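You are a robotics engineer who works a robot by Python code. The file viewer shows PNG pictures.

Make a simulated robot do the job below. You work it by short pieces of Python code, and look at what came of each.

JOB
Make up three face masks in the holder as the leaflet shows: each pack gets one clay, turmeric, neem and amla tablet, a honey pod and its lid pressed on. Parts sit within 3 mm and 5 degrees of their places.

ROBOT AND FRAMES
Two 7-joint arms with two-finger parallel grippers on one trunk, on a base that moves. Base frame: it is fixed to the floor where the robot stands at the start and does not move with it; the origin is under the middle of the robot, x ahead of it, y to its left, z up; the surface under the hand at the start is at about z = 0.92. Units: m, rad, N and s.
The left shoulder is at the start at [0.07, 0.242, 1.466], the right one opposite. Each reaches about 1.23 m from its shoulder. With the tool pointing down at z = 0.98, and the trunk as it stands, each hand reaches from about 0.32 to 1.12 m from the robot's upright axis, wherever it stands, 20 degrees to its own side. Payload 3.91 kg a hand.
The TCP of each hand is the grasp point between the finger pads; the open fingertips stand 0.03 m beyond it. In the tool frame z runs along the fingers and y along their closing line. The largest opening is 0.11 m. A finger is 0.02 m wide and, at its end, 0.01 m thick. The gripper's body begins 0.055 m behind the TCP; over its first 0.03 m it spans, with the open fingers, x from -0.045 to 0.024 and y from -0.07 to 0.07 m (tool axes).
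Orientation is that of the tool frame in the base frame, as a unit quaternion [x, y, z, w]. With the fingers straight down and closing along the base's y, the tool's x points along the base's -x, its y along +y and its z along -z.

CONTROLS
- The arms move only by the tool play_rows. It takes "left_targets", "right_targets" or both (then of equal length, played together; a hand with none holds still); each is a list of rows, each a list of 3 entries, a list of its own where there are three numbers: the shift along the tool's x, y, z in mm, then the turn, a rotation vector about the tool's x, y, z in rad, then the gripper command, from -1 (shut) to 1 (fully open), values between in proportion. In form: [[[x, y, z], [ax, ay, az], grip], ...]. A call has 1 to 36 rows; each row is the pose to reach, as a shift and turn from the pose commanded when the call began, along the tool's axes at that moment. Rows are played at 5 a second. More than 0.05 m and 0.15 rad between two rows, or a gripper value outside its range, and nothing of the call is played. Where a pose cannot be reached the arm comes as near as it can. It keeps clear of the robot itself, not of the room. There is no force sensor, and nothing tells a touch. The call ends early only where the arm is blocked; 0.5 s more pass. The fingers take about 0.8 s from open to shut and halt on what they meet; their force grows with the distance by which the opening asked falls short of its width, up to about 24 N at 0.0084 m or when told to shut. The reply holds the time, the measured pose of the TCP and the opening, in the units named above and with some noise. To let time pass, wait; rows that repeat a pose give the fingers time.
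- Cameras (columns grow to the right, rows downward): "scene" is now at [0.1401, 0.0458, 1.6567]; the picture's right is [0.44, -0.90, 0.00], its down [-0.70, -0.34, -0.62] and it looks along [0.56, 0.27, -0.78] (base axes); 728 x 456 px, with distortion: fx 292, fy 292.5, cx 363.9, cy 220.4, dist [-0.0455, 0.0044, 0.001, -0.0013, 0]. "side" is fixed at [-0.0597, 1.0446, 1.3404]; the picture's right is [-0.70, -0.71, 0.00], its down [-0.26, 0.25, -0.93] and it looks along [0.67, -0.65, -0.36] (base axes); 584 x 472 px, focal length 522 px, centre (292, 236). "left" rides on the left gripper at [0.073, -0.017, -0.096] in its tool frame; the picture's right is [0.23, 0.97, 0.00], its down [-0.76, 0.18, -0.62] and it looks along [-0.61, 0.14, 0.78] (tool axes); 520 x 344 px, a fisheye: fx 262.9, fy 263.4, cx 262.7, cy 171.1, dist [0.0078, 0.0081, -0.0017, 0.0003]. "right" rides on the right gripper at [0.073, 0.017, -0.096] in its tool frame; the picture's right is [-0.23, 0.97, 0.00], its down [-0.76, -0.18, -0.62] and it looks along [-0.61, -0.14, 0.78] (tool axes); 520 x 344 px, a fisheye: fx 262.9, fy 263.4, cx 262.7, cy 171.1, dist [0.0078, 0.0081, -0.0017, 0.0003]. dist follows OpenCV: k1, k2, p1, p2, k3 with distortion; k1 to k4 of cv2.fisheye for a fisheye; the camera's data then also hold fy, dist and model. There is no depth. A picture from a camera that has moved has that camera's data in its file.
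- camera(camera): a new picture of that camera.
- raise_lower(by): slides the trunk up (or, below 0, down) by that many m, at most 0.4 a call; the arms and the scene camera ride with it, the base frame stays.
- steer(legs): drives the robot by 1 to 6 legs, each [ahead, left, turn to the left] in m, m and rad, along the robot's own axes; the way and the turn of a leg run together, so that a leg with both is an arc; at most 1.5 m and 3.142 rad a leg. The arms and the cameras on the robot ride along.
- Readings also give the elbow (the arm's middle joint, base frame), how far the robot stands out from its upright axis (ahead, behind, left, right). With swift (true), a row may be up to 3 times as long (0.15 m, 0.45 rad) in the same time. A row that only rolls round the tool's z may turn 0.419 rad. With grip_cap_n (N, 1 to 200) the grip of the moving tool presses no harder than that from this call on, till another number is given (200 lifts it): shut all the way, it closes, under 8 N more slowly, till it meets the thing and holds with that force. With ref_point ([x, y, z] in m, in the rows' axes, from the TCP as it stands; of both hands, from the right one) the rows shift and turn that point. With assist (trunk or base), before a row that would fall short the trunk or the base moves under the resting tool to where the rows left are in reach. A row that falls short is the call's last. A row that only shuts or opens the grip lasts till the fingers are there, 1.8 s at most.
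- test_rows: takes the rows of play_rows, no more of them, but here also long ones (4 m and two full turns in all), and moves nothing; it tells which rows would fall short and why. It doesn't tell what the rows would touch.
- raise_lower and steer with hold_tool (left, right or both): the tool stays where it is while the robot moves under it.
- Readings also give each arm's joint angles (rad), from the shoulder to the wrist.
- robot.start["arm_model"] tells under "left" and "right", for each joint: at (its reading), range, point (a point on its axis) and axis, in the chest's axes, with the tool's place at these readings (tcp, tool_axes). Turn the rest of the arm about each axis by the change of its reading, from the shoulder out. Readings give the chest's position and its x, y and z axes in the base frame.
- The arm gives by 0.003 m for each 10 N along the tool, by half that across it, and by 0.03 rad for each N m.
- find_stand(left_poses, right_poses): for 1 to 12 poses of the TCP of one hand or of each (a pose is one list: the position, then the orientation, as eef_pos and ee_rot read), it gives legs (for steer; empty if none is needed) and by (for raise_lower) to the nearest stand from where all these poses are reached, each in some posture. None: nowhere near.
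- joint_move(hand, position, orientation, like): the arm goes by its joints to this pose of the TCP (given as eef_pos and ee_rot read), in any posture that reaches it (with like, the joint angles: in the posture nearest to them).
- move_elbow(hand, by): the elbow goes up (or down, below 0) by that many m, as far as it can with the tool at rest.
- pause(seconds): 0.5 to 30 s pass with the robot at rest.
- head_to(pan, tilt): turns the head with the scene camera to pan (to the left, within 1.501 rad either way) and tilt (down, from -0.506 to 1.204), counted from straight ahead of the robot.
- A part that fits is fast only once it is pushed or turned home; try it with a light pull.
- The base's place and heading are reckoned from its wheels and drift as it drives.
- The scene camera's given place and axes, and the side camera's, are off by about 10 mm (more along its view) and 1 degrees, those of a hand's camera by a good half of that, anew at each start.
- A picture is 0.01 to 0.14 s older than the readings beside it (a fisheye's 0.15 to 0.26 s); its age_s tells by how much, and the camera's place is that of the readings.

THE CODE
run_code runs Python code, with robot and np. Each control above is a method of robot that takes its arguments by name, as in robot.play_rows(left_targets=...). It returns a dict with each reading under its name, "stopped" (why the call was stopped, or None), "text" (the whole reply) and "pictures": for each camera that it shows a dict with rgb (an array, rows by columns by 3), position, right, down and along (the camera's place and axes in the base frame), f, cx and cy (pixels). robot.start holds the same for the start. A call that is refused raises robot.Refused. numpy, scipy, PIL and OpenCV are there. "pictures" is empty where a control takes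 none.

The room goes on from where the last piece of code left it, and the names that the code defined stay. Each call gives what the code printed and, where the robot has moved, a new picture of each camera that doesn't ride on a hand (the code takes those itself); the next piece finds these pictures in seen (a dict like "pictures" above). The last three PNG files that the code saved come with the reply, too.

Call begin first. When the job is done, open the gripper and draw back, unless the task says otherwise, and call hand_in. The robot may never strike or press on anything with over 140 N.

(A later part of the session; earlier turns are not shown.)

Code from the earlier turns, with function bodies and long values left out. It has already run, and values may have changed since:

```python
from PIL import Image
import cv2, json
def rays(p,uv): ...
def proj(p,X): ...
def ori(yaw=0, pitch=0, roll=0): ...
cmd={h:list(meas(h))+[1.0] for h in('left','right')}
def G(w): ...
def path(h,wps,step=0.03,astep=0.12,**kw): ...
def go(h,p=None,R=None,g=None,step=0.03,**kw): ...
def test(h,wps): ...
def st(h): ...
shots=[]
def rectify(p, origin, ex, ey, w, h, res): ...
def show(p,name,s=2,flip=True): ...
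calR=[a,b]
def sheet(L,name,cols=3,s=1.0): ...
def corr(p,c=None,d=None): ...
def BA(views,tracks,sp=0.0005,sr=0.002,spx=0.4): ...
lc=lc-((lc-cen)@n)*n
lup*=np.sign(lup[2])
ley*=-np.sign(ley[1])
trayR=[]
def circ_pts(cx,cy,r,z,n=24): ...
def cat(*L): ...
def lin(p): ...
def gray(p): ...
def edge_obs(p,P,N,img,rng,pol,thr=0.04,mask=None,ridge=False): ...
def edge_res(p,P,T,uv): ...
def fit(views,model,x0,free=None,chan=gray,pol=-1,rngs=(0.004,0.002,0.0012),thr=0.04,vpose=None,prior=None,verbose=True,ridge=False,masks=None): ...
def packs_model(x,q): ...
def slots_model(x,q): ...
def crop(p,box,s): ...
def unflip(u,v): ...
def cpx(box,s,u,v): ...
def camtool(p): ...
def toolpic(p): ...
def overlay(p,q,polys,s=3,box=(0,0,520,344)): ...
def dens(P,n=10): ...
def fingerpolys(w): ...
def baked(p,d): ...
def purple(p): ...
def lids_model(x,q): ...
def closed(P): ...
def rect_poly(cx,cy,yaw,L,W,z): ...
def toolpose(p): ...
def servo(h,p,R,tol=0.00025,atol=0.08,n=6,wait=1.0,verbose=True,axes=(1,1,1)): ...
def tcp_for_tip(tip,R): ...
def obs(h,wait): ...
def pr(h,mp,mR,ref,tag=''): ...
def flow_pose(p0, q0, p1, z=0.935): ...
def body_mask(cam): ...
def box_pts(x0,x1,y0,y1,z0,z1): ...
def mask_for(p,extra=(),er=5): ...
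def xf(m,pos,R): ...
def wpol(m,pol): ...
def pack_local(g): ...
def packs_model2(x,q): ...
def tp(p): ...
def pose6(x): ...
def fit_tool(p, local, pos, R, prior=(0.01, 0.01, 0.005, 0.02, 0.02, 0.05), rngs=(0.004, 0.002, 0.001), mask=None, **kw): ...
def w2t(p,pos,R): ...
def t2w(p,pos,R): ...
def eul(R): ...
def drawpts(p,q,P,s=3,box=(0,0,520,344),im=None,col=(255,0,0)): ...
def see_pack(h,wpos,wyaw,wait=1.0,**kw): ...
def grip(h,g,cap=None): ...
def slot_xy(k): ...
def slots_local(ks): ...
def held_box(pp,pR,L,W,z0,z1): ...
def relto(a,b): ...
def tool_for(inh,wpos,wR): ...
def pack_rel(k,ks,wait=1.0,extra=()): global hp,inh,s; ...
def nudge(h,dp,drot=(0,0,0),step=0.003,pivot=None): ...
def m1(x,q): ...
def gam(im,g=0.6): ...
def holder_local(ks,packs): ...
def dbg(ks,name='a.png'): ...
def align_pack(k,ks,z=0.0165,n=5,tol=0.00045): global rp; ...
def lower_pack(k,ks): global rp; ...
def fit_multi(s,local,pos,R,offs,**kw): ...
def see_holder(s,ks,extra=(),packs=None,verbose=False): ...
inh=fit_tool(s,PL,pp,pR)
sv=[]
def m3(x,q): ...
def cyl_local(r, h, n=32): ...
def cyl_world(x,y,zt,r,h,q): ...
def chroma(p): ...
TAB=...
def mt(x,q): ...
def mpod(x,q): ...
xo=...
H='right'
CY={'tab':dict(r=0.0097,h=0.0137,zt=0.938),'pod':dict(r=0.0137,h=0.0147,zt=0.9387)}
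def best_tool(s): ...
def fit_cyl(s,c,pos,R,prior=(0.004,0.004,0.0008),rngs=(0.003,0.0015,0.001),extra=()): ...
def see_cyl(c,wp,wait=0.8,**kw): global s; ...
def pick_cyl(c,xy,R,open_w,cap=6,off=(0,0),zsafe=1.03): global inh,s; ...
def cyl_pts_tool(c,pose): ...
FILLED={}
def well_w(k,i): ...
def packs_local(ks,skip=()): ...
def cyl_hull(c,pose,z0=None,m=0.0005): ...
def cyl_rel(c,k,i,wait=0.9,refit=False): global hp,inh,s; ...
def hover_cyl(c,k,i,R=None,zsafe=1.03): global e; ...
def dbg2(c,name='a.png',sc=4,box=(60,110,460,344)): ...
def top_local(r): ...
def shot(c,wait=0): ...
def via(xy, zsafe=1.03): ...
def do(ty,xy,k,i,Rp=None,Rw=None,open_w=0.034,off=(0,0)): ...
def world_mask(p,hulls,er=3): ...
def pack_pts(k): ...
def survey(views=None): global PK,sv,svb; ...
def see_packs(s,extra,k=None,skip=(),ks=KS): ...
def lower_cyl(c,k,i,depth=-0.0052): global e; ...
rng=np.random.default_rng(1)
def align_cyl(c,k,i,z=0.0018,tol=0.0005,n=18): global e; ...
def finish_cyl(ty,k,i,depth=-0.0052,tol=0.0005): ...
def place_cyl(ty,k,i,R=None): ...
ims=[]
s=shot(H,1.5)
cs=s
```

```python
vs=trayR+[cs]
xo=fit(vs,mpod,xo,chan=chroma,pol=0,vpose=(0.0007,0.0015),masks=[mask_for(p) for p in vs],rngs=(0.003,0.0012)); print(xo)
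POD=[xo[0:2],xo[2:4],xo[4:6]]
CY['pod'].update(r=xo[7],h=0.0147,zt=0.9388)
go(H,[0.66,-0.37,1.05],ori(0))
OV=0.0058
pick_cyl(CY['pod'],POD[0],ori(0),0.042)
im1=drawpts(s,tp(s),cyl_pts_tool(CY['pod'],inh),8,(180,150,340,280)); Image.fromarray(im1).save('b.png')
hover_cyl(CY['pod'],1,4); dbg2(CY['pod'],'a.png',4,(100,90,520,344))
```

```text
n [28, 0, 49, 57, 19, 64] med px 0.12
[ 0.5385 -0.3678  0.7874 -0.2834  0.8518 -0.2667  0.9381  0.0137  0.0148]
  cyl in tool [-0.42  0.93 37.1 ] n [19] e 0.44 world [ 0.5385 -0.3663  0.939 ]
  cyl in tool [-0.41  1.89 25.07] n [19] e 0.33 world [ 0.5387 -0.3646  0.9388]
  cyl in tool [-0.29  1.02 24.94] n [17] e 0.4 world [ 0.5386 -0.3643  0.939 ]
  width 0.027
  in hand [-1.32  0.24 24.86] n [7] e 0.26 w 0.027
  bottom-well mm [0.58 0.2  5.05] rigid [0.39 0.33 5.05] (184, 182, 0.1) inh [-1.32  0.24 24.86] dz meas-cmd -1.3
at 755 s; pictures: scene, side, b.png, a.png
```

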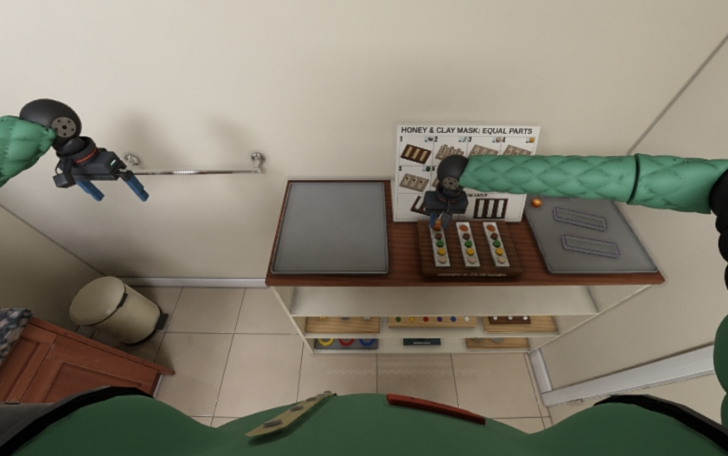

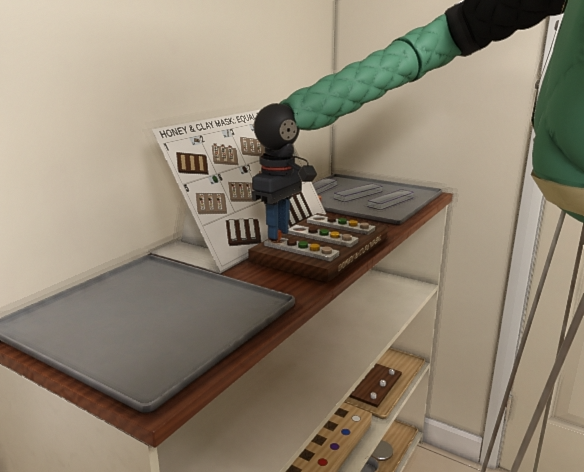

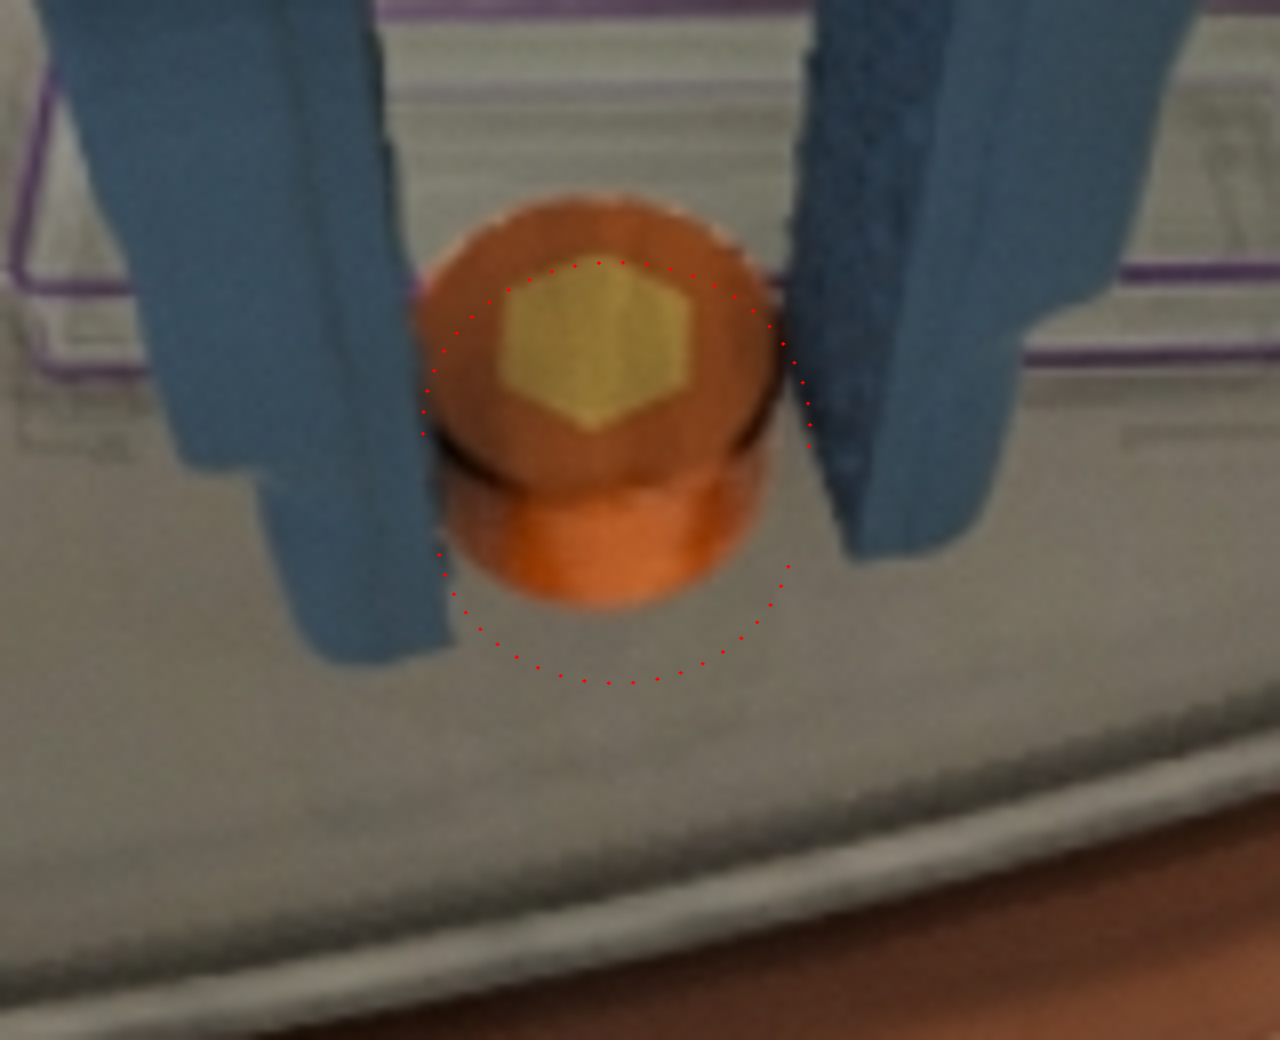

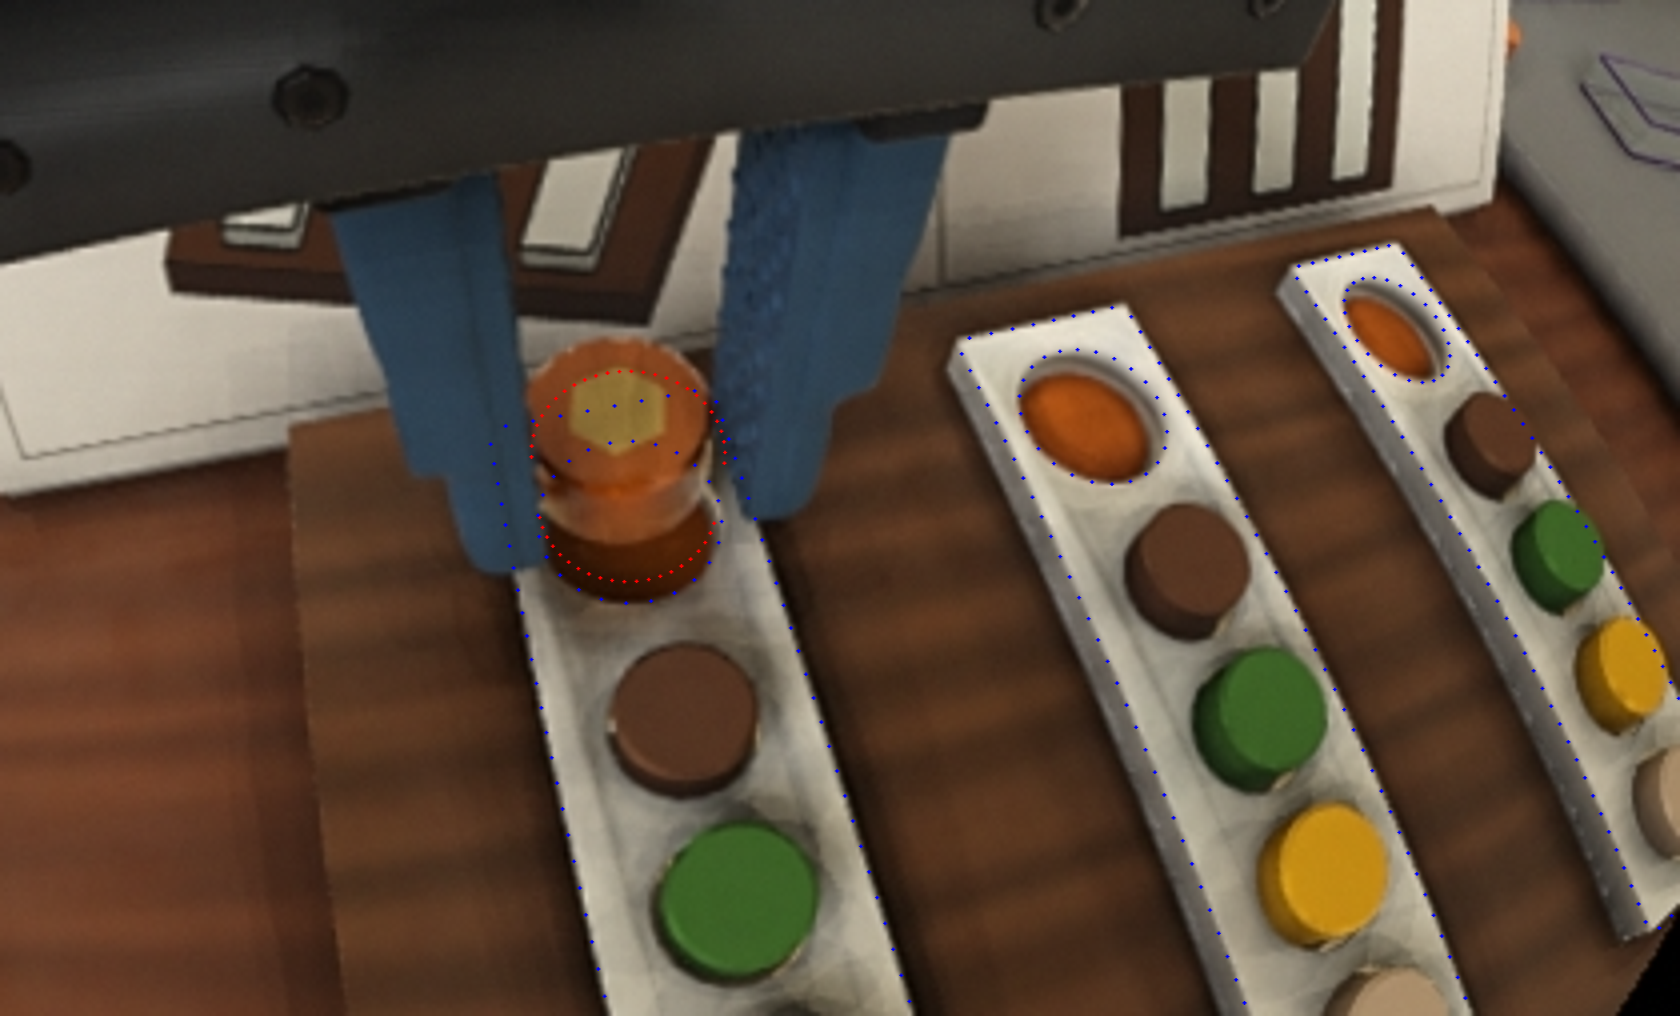

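```python
c=CY['pod']
def orange(p): a=lin(p); return (a[...,0]-a[...,2])/(a.sum(2)+0.15)
def fit_cyl(s,c,pos,R,prior=(0.004,0.004,0.0008),rngs=(0.003,0.0015,0.001),extra=()):
    pr=tuple(prior)+(1e-4,)*3; m=mask_for(s,extra,3)
    if c is CY['pod']:
        offs=[np.array([a,b,0])/1000 for a in(-7,-3.5,0,3.5,7) for b in((-3,0,3) if prior[1]>0.002 else (0,))]
        return fit_multi(s,cyl_local(c['r'],c['h'],48),pos,R,offs,prior=pr,rngs=rngs,mask=m,chan=orange,pol=-1,thr=0.06)
    return fit_tool(s,cyl_local(c['r'],c['h'],48),pos,R,prior=pr,rngs=rngs,mask=m,chan=chroma,pol=0,verbose=False)
pre,post=shots[-3],shots[-2]
r1=fit_cyl(pre,c,np.array([-0.005,0.001,0.0249]),inh[1]); print(r1[0]*1000,fit.n,fit.e,(best_tool(pre)[0]+best_tool(pre)[1].apply(r1[0])))
r2=fit_cyl(post,c,np.array([r1[0][0],0.0002,r1[0][2]]),inh[1],prior=(0.002,0.0006,0.0007)); print(r2[0]*1000,fit.n,fit.e)
Image.fromarray(np.hstack([drawpts(pre,tp(pre),cyl_pts_tool(c,r1),7,(200,150,320,270)),drawpts(post,tp(post),cyl_pts_tool(c,r2),7,(200,150,320,270))])).save('a.png')
```

```text
[-8.5454  1.1445 24.9556] [40] 0.24930293189051173 [ 0.5468 -0.3642  0.939 ]
numpy/_core/fromnumeric.py:3860: RuntimeWarning: Mean of empty slice.
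  return _methods._mean(a, axis=axis, dtype=dtype,
numpy/_core/_methods.py:144: RuntimeWarning: invalid value encountered in scalar divide
  ret = ret.dtype.type(ret / rcount)
[-8.094   0.5631 25.678 ] [28] 0.19761272499730526
at 755 s; pictures: a.png
```

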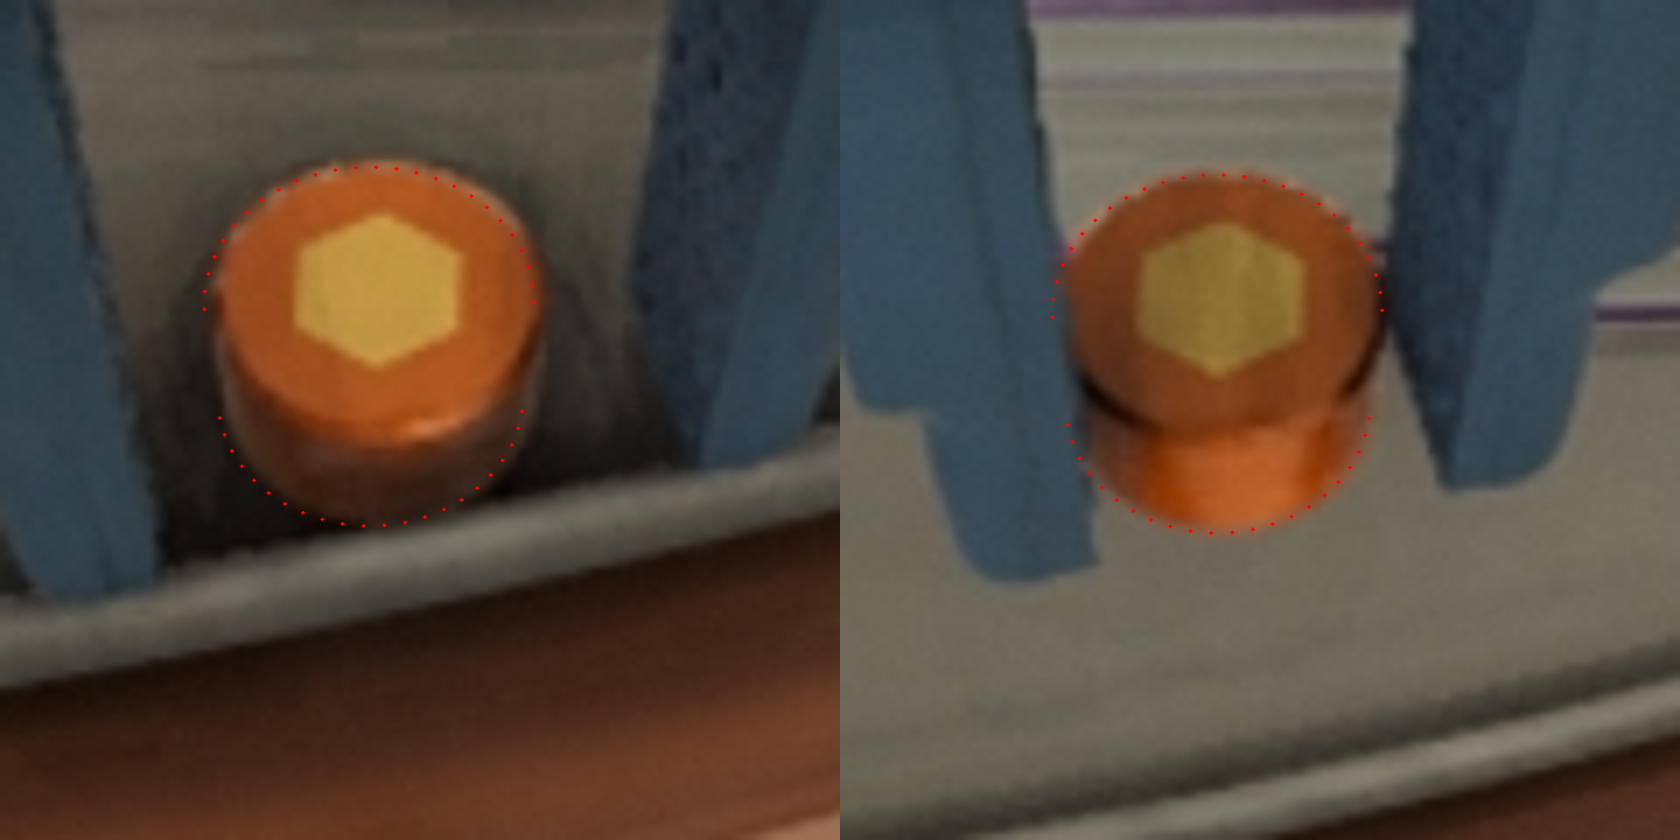

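```python
def hex_pts(R6,rot):
    P=[];N=[];T=[]
    for j in range(6):
        a0,a1=rot+j*np.pi/3,rot+(j+1)*np.pi/3; A=R6*np.array([np.cos(a0),np.sin(a0),0]); B=R6*np.array([np.cos(a1),np.sin(a1),0]); t=(B-A)/R6
        for u in np.linspace(0.2,0.8,5): P.append(A+(B-A)*u); T.append(t); N.append([t[1],-t[0],0])
    return np.array(P),np.array(N),np.array(T)
def green(p): return lin(p)[...,1]
def fit_hex(s,pos,R,R6=0.0079,pz=0.0007,pR6=1e-5,py=0.004):
    best=None; m=mask_for(s,(),1); q=tp(s)
    # coarse: centroid of the yellow label
    a=lin(s); yl=((a[...,1]/(a[...,0]+1e-3)>0.66)&(a[...,2]/(a[...,0]+1e-3)<0.62)&(a[...,0]>0.25)).astype(np.uint8)
    reg=np.zeros_like(yl); cv2.fillConvexPoly(reg,cv2.convexHull(np.round(proj(q,R.apply(circ_pts(0,0,0.020,0)[0])+pos)).astype(np.int32)),1)
    yl=cv2.morphologyEx(yl*reg,cv2.MORPH_OPEN,np.ones((5,5),np.uint8)); n,lab,stt,cen=cv2.connectedComponentsWithStats(yl); j=1+stt[1:,4].argmax()
    d=rays(q,[cen[j]])[0]; nn=R.apply([0,0,1]); p0=q['position']+d*((pos-q['position'])@nn)/(d@nn)
    for rot in(0,0.35,0.7):
        x=fit([q],lambda x,q: xf(hex_pts(x[4],x[3]),x[:3],R),np.r_[p0,rot,R6],prior=(0.004,py,pz,1,pR6),chan=green,pol=-1,rngs=(0.002,0.001,0.0008),masks=[m],verbose=False,thr=0.02)
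        sc=fit.n[0]*np.exp(-3*fit.e)
        if best is None or sc>best[0]: best=(sc,x,fit.n,fit.e)
    fit.n,fit.e=best[2:]; return best[1]
for ss,rr in((pre,r1),(post,r2),(s,r2)):
    x=fit_hex(ss,np.r_[rr[0][:2],0.0249],rr[1],pz=1e-5,pR6=0.002); print(x*1000,fit.n,fit.e)
```

```text
[ -9.2461   0.2793  24.9002 774.8513   7.8172] [30] 0.10200515971585712
[ -8.4528   0.1671  24.9    787.3311   7.8133] [30] 0.06514047637891618
[ -8.4618   0.1586  24.9001 786.4067   7.814 ] [30] 0.024731048033169254
at 755 s; pictures: none, as the robot has not moved
```

```python
R6=0.007815
_fit_cyl=fit_cyl
def fit_cyl(s,c,pos,R,prior=(0.004,0.004,0.0008),rngs=(0.003,0.0015,0.001),extra=()):
    if c is CY['pod']: return fit_hex(s,np.array(pos),R,R6,pz=prior[2])[:3],R
    return _fit_cyl(s,c,pos,R,prior,rngs,extra)
inh=(x[:3].copy(),inh[1])
nudge(H,[-0.007,0,0]); e=cyl_rel(c,1,4,refit=True)
print(align_cyl(c,1,4,tol=0.0004)); dbg2(c,'a.png',4,(100,90,520,344))
```

```text
bottom-well mm [ 0.03 -0.04  4.6 ] rigid [0.03 0.1  4.6 ] (194, 188, 0.09) inh [-8.37  0.19 24.81] dz meas-cmd -1.4
  bottom-well mm [ 0.24 -0.06  3.35] rigid [0.24 0.07 3.35] (187, 185, 0.12) inh [-8.37  0.19 24.81] dz meas-cmd 0.5
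  bottom-well mm [ 0.39 -0.21  2.09] rigid [0.39 0.02 2.09] (189, 185, 0.11) inh [-8.37  0.19 24.81] dz meas-cmd -0.9
  bottom-well mm [0.17 0.22 1.68] rigid [0.17 0.32 1.68] (189, 186, 0.08) inh [-8.37  0.19 24.81] dz meas-cmd -1.1
True
at 762 s; pictures: scene, side, a.png
```

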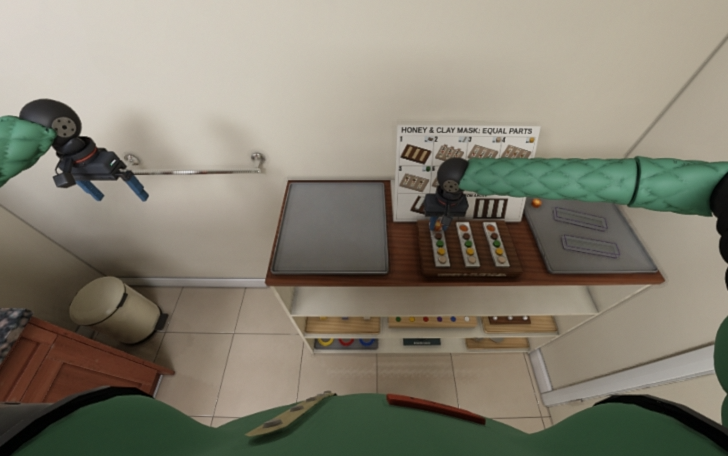

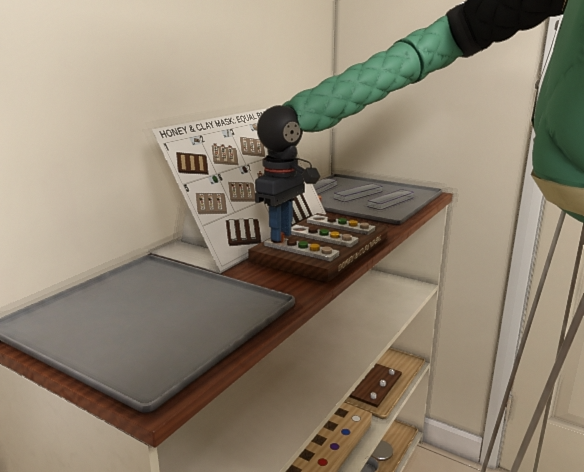

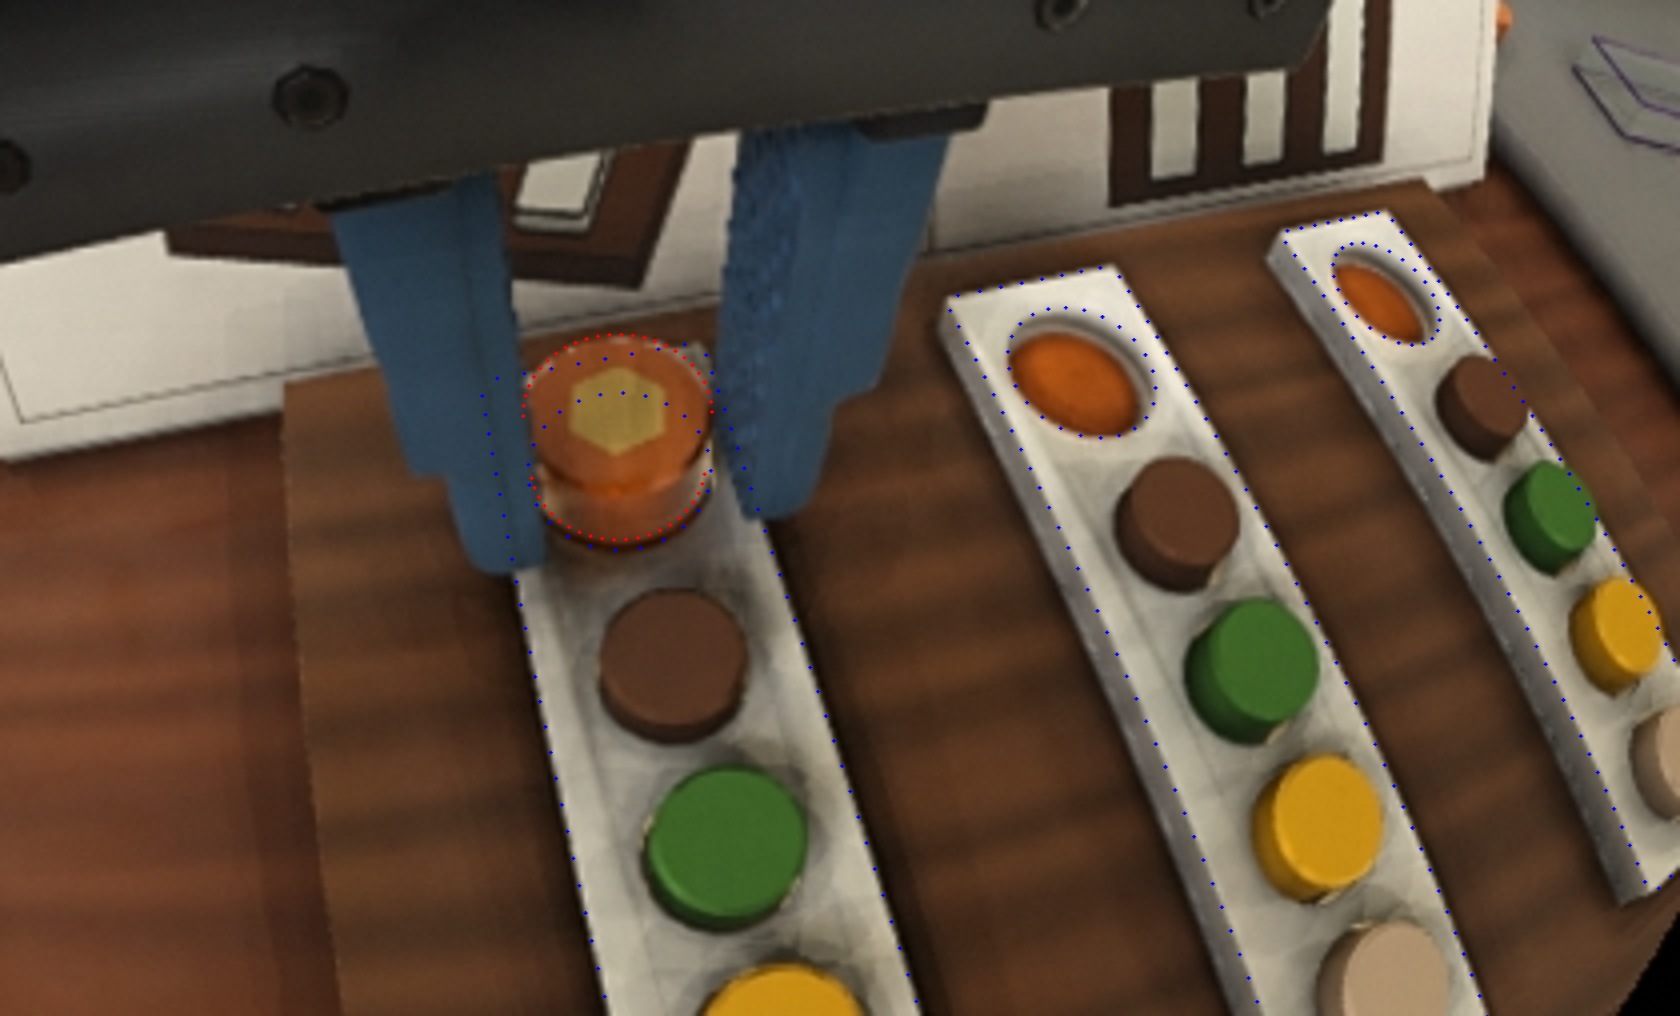

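```python
exp=e[2]
for j in range(7):
    dz=-0.0015; z0=e[2]; exp+=dz; g=0.4 if e[2]>-0.001 else 0
    nudge(H,[-e[0]*g,-e[1]*g,dz]); e=cyl_rel(c,1,4,refit=True)
    if e[2]-exp>0.0012 and z0-e[2]<0.0004: break
over=e[2]-exp; print(over)
dbg2(c,'a.png',4,(100,90,520,344))
```

```text
bottom-well mm [-0.19  0.28  0.09] rigid [-0.2   0.37  0.09] (188, 183, 0.1) inh [-8.4   0.18 24.82] dz meas-cmd -1.1
  bottom-well mm [ 0.05  0.18 -1.08] rigid [ 0.03  0.33 -1.08] (191, 184, 0.1) inh [-8.42  0.15 24.82] dz meas-cmd -1.3
  bottom-well mm [ 0.51  0.16 -2.71] rigid [ 0.31  0.27 -2.71] (191, 185, 0.09) inh [-8.4   0.18 24.85] dz meas-cmd 0.2
  bottom-well mm [ 0.39  0.12 -4.28] rigid [ 0.33  0.29 -4.28] (190, 186, 0.1) inh [-8.37  0.18 24.81] dz meas-cmd -0.8
  bottom-well mm [ 0.44  0.08 -4.71] rigid [ 0.4   0.32 -4.71] (185, 182, 0.08) inh [-8.37  0.18 24.82] dz meas-cmd 0.2
  bottom-well mm [ 0.26  0.17 -4.79] rigid [ 0.16  0.41 -4.79] (184, 184, 0.09) inh [-8.39  0.18 24.81] dz meas-cmd 2.5
0.0025291360403822873
at 770 s; pictures: scene, side, a.png
```

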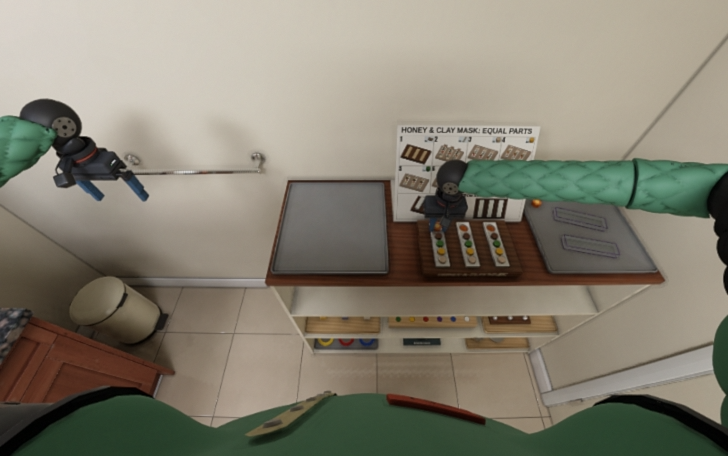

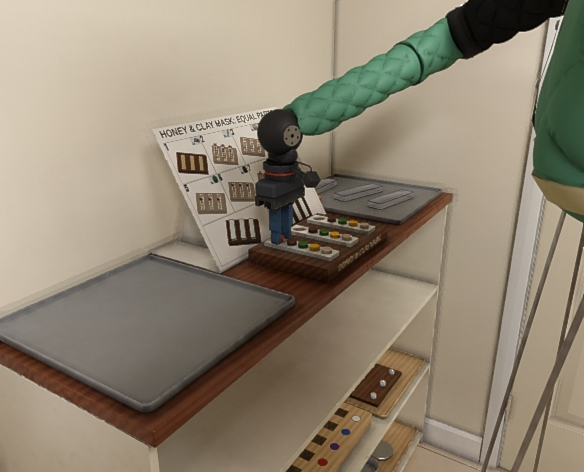

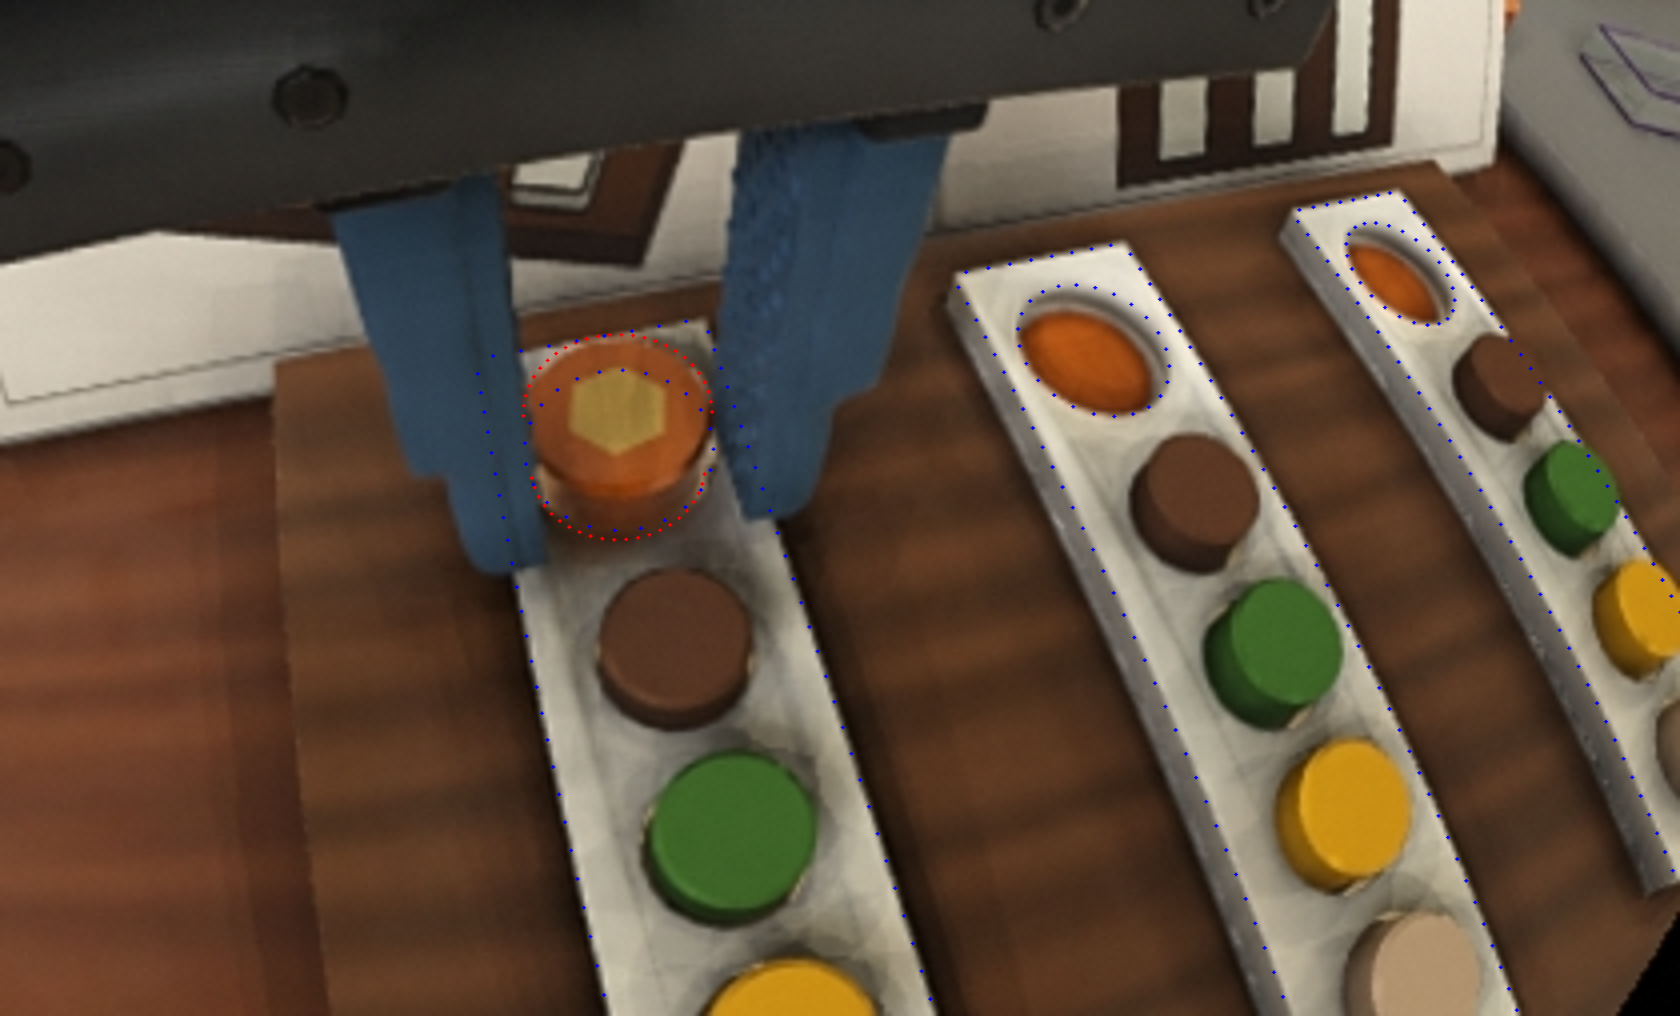

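```python
nudge(H,[0,0,over-0.0008]); grip(H,G(0.035)); FILLED[(1,4)]='pod'
path(H,[(cmd[H][0]+[0,0,0.012],None,None,0.004),(np.r_[cmd[H][0][:2],1.03],None,G(0.045),0.015)])
ims=[crop(shot(H,0.5),(120,150,400,344),3)]
path(H,[([0.65,-0.33,1.03],ori(0),None),([0.68,-0.34,1.03],ori(90,5),None),([0.775,-0.32,1.03],None,None)])
pick_cyl(CY['pod'],POD[1],ori(90,5),0.040); st(H)
path(H,[([0.775,-0.32,1.03],None,None),([0.68,-0.34,1.03],None,None),([0.65,-0.30,1.03],ori(0,5),None)])
hover_cyl(CY['pod'],0,4,ori(0,5)); ims.append(finish_cyl('pod',0,4,tol=0.0004)); sheet(ims,'a.png',2)
```

```text
cyl in tool [ 0.7  -1.71 38.33] n [30] e 0.12 world [ 0.7881 -0.2826  0.9388]
  cyl in tool [-0.99 -0.18 23.48] n [30] e 0.13 world [ 0.7882 -0.2824  0.9389]
  width 0.027
  in hand [-0.59  0.22 23.45] n [30] e 0.05 w 0.027
right t 790.2 pos [ 0.7886 -0.2856  1.0288] err mm [-0.5 -0.7 -1.2] rot err deg [-0.18  0.04  0.03] w 0.027 elbow [ 0.33 -0.42  1.42] q [ 1.32  1.1  -1.74  1.41  1.6  -1.14 -1.27]
  bottom-well mm [-0.69  0.84  4.56] rigid [-0.69  0.73  4.56] (147, 150, 0.1) inh [-0.59  0.22 23.45] dz meas-cmd -0.9
  bottom-well mm [-0.61 -0.07  2.35] rigid [-0.61 -0.19  2.35] (147, 145, 0.11) inh [-0.59  0.22 23.45] dz meas-cmd -1.6
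  bottom-well mm [ 0.41 -0.13  2.26] rigid [ 0.41 -0.23  2.26] (145, 147, 0.09) inh [-0.59  0.22 23.45] dz meas-cmd -0.8
  bottom-well mm [ 0.41 -0.14  2.27] rigid [ 0.41 -0.25  2.27] (148, 149, 0.1) inh [-0.59  0.22 23.45] dz meas-cmd -0.6
  bottom-well mm [-0.37 -0.23 -0.59] rigid [-0.37 -0.32 -0.59] (145, 146, 0.04) inh [-0.59  0.22 23.45] dz meas-cmd -0.4
  bottom-well mm [-0.18  0.6  -3.25] rigid [-0.18  0.56 -3.25] (143, 143, 0.1) inh [-0.59  0.22 23.45] dz meas-cmd -1.7
  bottom-well mm [-0.19  0.57 -4.2 ] rigid [-0.19  0.49 -4.2 ] (143, 143, 0.1) inh [-0.59  0.22 23.45] dz meas-cmd -0.0
  bottom-well mm [-0.19  0.56 -4.29] rigid [-0.19  0.49 -4.29] (140, 140, 0.1) inh [-0.59  0.22 23.45] dz meas-cmd 1.3
at 812 s; pictures: scene, side, a.png
```

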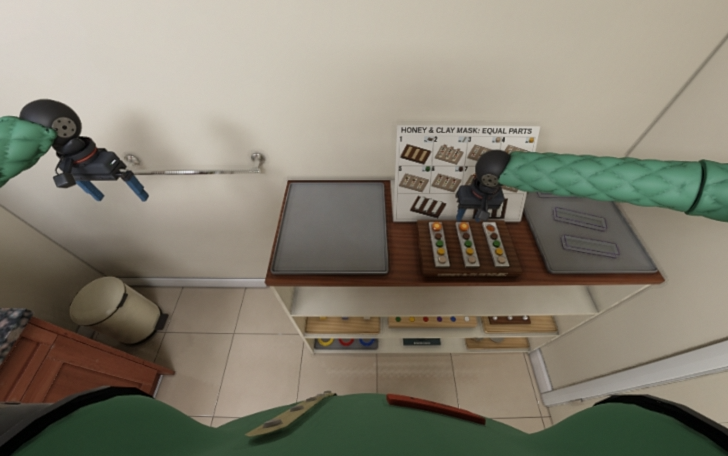

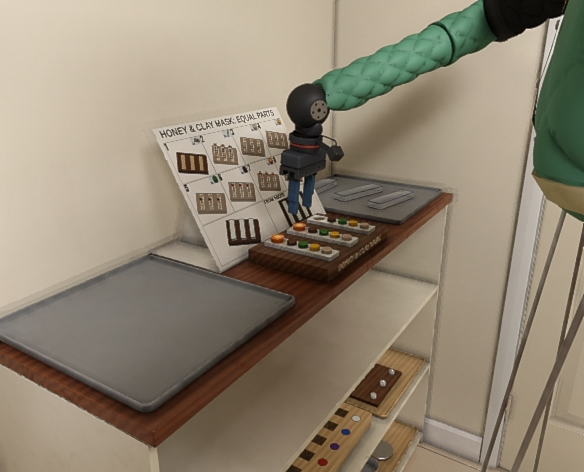

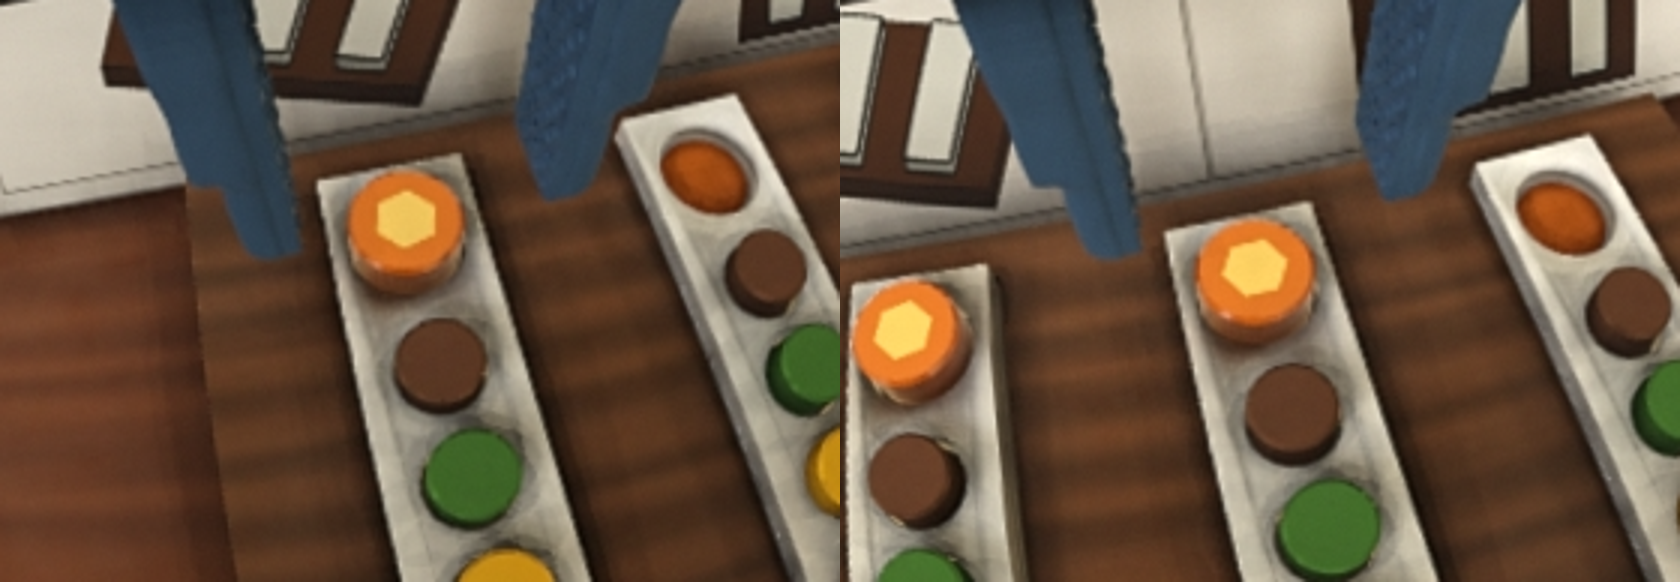

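```python
R3=ori(50,30)
wps=[([0.65,-0.33,1.03],ori(0),None),([0.70,-0.35,1.03],R3,G(0.038)),([0.81,-0.31,1.03],None,None)]
print(test(H,wps+[([0.844,-0.276,1.03],None,None),([0.844,-0.276,0.96],None,None)]))
path(H,wps); st(H)
pick_cyl(CY['pod'],POD[2],R3,0.038,zsafe=1.0); st(H)
show(s,'a.png',2.5)
```

```text
every row is in reach
right t 819.3 pos [ 0.8093 -0.3087  1.0304] err mm [-0.7  1.3  0.4] rot err deg [-0.07  0.13  0.  ] w 0.0389 elbow [ 0.29 -0.44  1.41] q [ 1.22  1.18 -1.65  1.37  1.97 -0.77 -0.94]
  cyl in tool [ 4.34 -0.47 37.58] n [30] e 0.14 world [ 0.8532 -0.2649  0.9388]
  cyl in tool [ 0.07 -0.46 23.6 ] n [30] e 0.1 world [ 0.853  -0.2652  0.9389]
  width 0.0271
  in hand [-0.14  0.1  23.65] n [30] e 0.08 w 0.0271
right t 829.0 pos [ 0.8464 -0.2747  1.001 ] err mm [ 0.2 -0.6  1. ] rot err deg [-0.   -0.08 -0.03] w 0.0271 elbow [ 0.33 -0.41  1.39] q [ 1.18  1.08 -1.64  1.3   1.96 -0.74 -0.93]
at 829 s; pictures: scene, side, a.png
```

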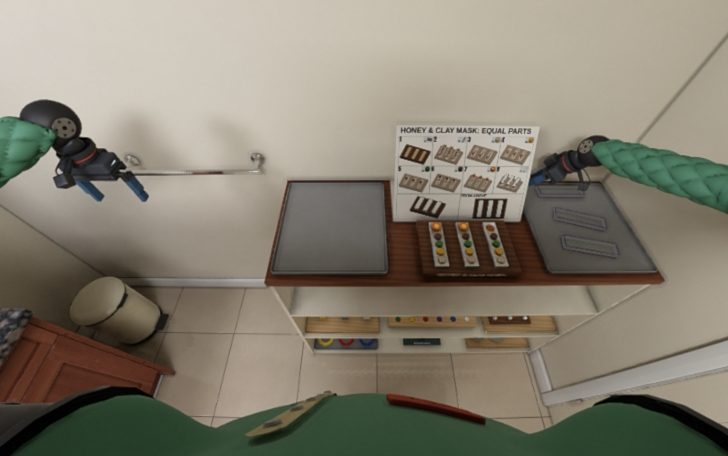

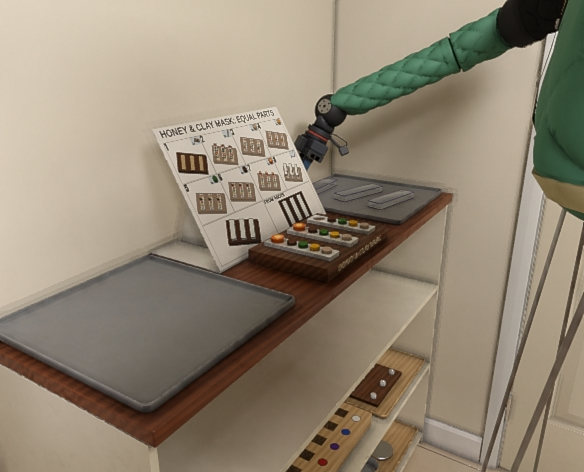

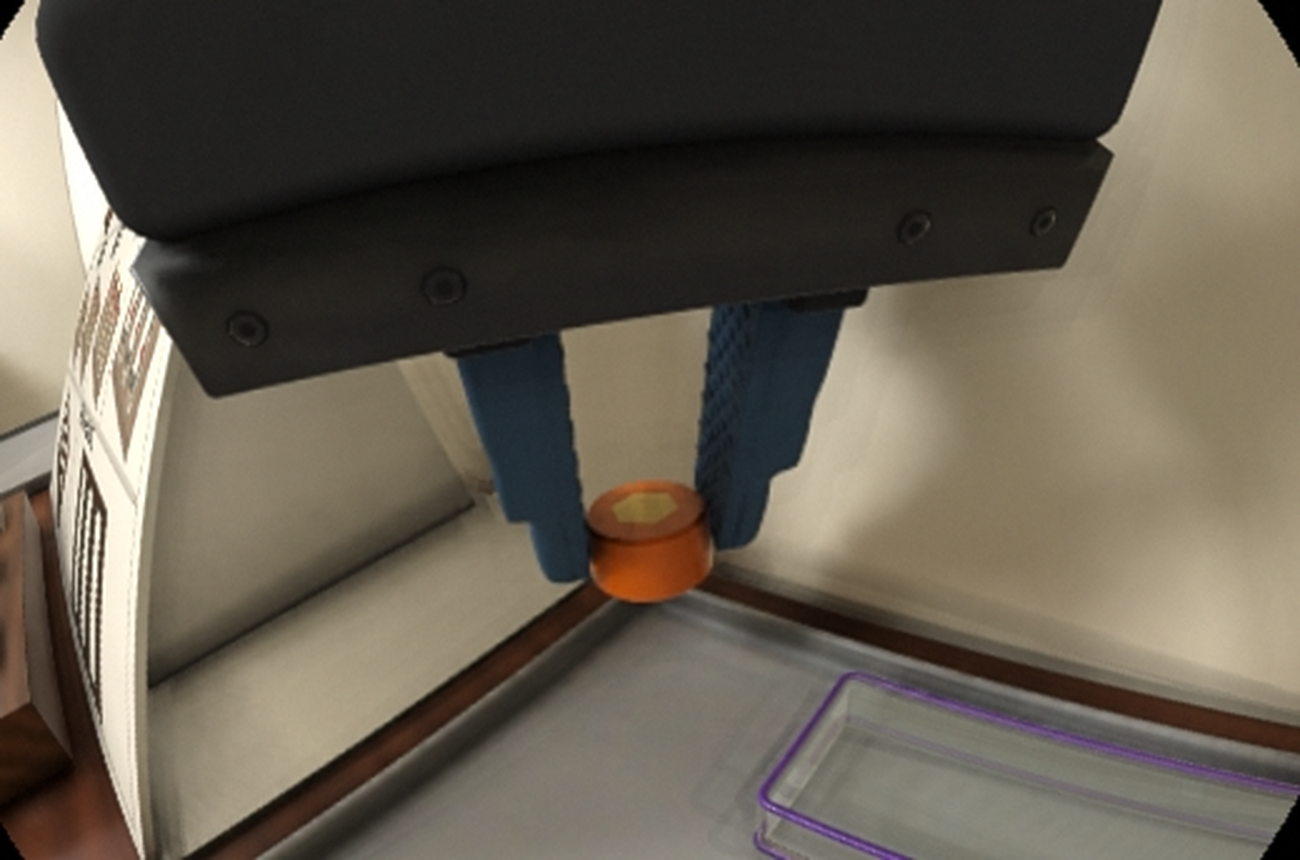

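```python
spot=np.array([0.68,-0.277]); tg=np.r_[spot,CY['pod']['zt']]-R3.apply(inh[0])
path(H,[([0.81,-0.31,1.0],None,None,0.015),([0.70,-0.31,1.0],None,None),(tg+[0,0,0.03],None,None),(tg+[0,0,0.004],None,None,0.008),(tg-[0,0,0.0003],None,None,0.002)])
s=shot(H,1.0); print(toolpose(s)[0]-cmd[H][0])
grip(H,G(0.038))
path(H,[(cmd[H][0]+[0,0,0.015],None,None,0.005),(np.r_[cmd[H][0][:2],1.03],None,None,0.015),(np.r_[spot,1.03],ori(0),None)])
pick_cyl(CY['pod'],spot,ori(0),0.039)
hover_cyl(CY['pod'],-1,4,ori(0)); ims.append(finish_cyl('pod',-1,4,tol=0.0004)); sheet(ims,'a.png',2)
survey(); sheet(sv,'b.png',2,1.6)
```

```text
[-0.0006 -0.0009  0.0005]
  cyl in tool [ 0.5  -1.62 38.25] n [30] e 0.11 world [ 0.6788 -0.2782  0.9388]
  cyl in tool [ 0.11  0.31 24.12] n [30] e 0.08 world [ 0.6787 -0.2782  0.9388]
  width 0.0272
  in hand [ 0.09  0.11 24.01] n [30] e 0.12 w 0.0272
  bottom-well mm [-0.8  -0.16  5.27] rigid [-0.8  -0.41  5.27] (90, 97, 0.12) inh [ 0.09  0.11 24.01] dz meas-cmd -0.6
  bottom-well mm [0.76 0.2  2.59] rigid [ 0.76 -0.08  2.59] (89, 94, 0.1) inh [ 0.09  0.11 24.01] dz meas-cmd -1.1
  bottom-well mm [0.79 0.2  2.62] rigid [ 0.79 -0.09  2.62] (90, 93, 0.11) inh [ 0.09  0.11 24.01] dz meas-cmd -0.8
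  bottom-well mm [-0.15  0.08  1.46] rigid [-0.15 -0.13  1.46] (88, 92, 0.12) inh [ 0.09  0.11 24.01] dz meas-cmd -1.0
  bottom-well mm [ 0.87 -0.06 -1.6 ] rigid [ 0.87 -0.29 -1.6 ] (86, 89, 0.11) inh [ 0.09  0.11 24.01] dz meas-cmd -0.8
  bottom-well mm [ 0.03  0.03 -3.39] rigid [ 0.03 -0.3  -3.39] (85, 88, 0.14) inh [ 0.09  0.11 24.01] dz meas-cmd -1.0
  bottom-well mm [ 0.24 -0.18 -5.01] rigid [ 0.24 -0.4  -5.01] (86, 87, 0.11) inh [ 0.09  0.11 24.01] dz meas-cmd -0.1
n [188, 198, 179, 183] med px 0.14
pack 1 [0.61  0.085] moved [-0.54  0.31] off slot [0.49 0.66] yaw -0.01 z 0.9532
pack 0 [ 0.6102 -0.0001] moved [-0.09  0.23] off slot [0.31 0.95] yaw 0.29 z 0.9532
pack -1 [ 0.6105 -0.0855] moved [-0.22  0.43] off slot [0.29 1.04] yaw 0.33 z 0.9532
   (-1, 0) tab top rel. well mm [-0.2  0.9  7.7] [11, 23, 27, 29] 0.33
   (-1, 1) tab top rel. well mm [0.8 0.  7.9] [21, 25, 26, 30] 0.27
   (-1, 2) tab top rel. well mm [ 1.  -0.4  8.3] [3, 14, 25, 26] 0.17
   (-1, 3) tab top rel. well mm [ 0.7 -0.3  9. ] [0, 0, 25, 24] 0.15
   (-1, 4) pod top rel. well mm [-0.7 -0.1 10. ] [0, 11, 24, 26] 0.11
   (0, 0) tab top rel. well mm [-0.   1.2  7.7] [26, 27, 27, 23] 0.25
   (0, 1) tab top rel. well mm [0.9 1.1 7.6] [25, 26, 27, 26] 0.2
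   (0, 2) tab top rel. well mm [ 0.7 -0.6  8. ] [25, 26, 24, 26] 0.22
   (0, 3) tab top rel. well mm [0.9 0.2 8. ] [26, 26, 18, 25] 0.19
   (0, 4) pod top rel. well mm [0.2 0.2 8.8] [25, 20, 16, 24] 0.17
   (1, 0) tab top rel. well mm [ 0.3 -0.1  7.6] [27, 26, 20, 14] 0.23
   (1, 1) tab top rel. well mm [ 0.5 -0.3  7.5] [28, 26, 25, 12] 0.13
   (1, 2) tab top rel. well mm [ 0.5 -0.8  8. ] [28, 25, 25, 4] 0.21
   (1, 3) tab top rel. well mm [ 0.1 -0.2  7.9] [27, 14, 25, 0] 0.17
   (1, 4) pod top rel. well mm [0.3 0.  9.1] [27, 19, 13, 0] 0.13
at 882 s; pictures: scene, side, a.png, b.png
```

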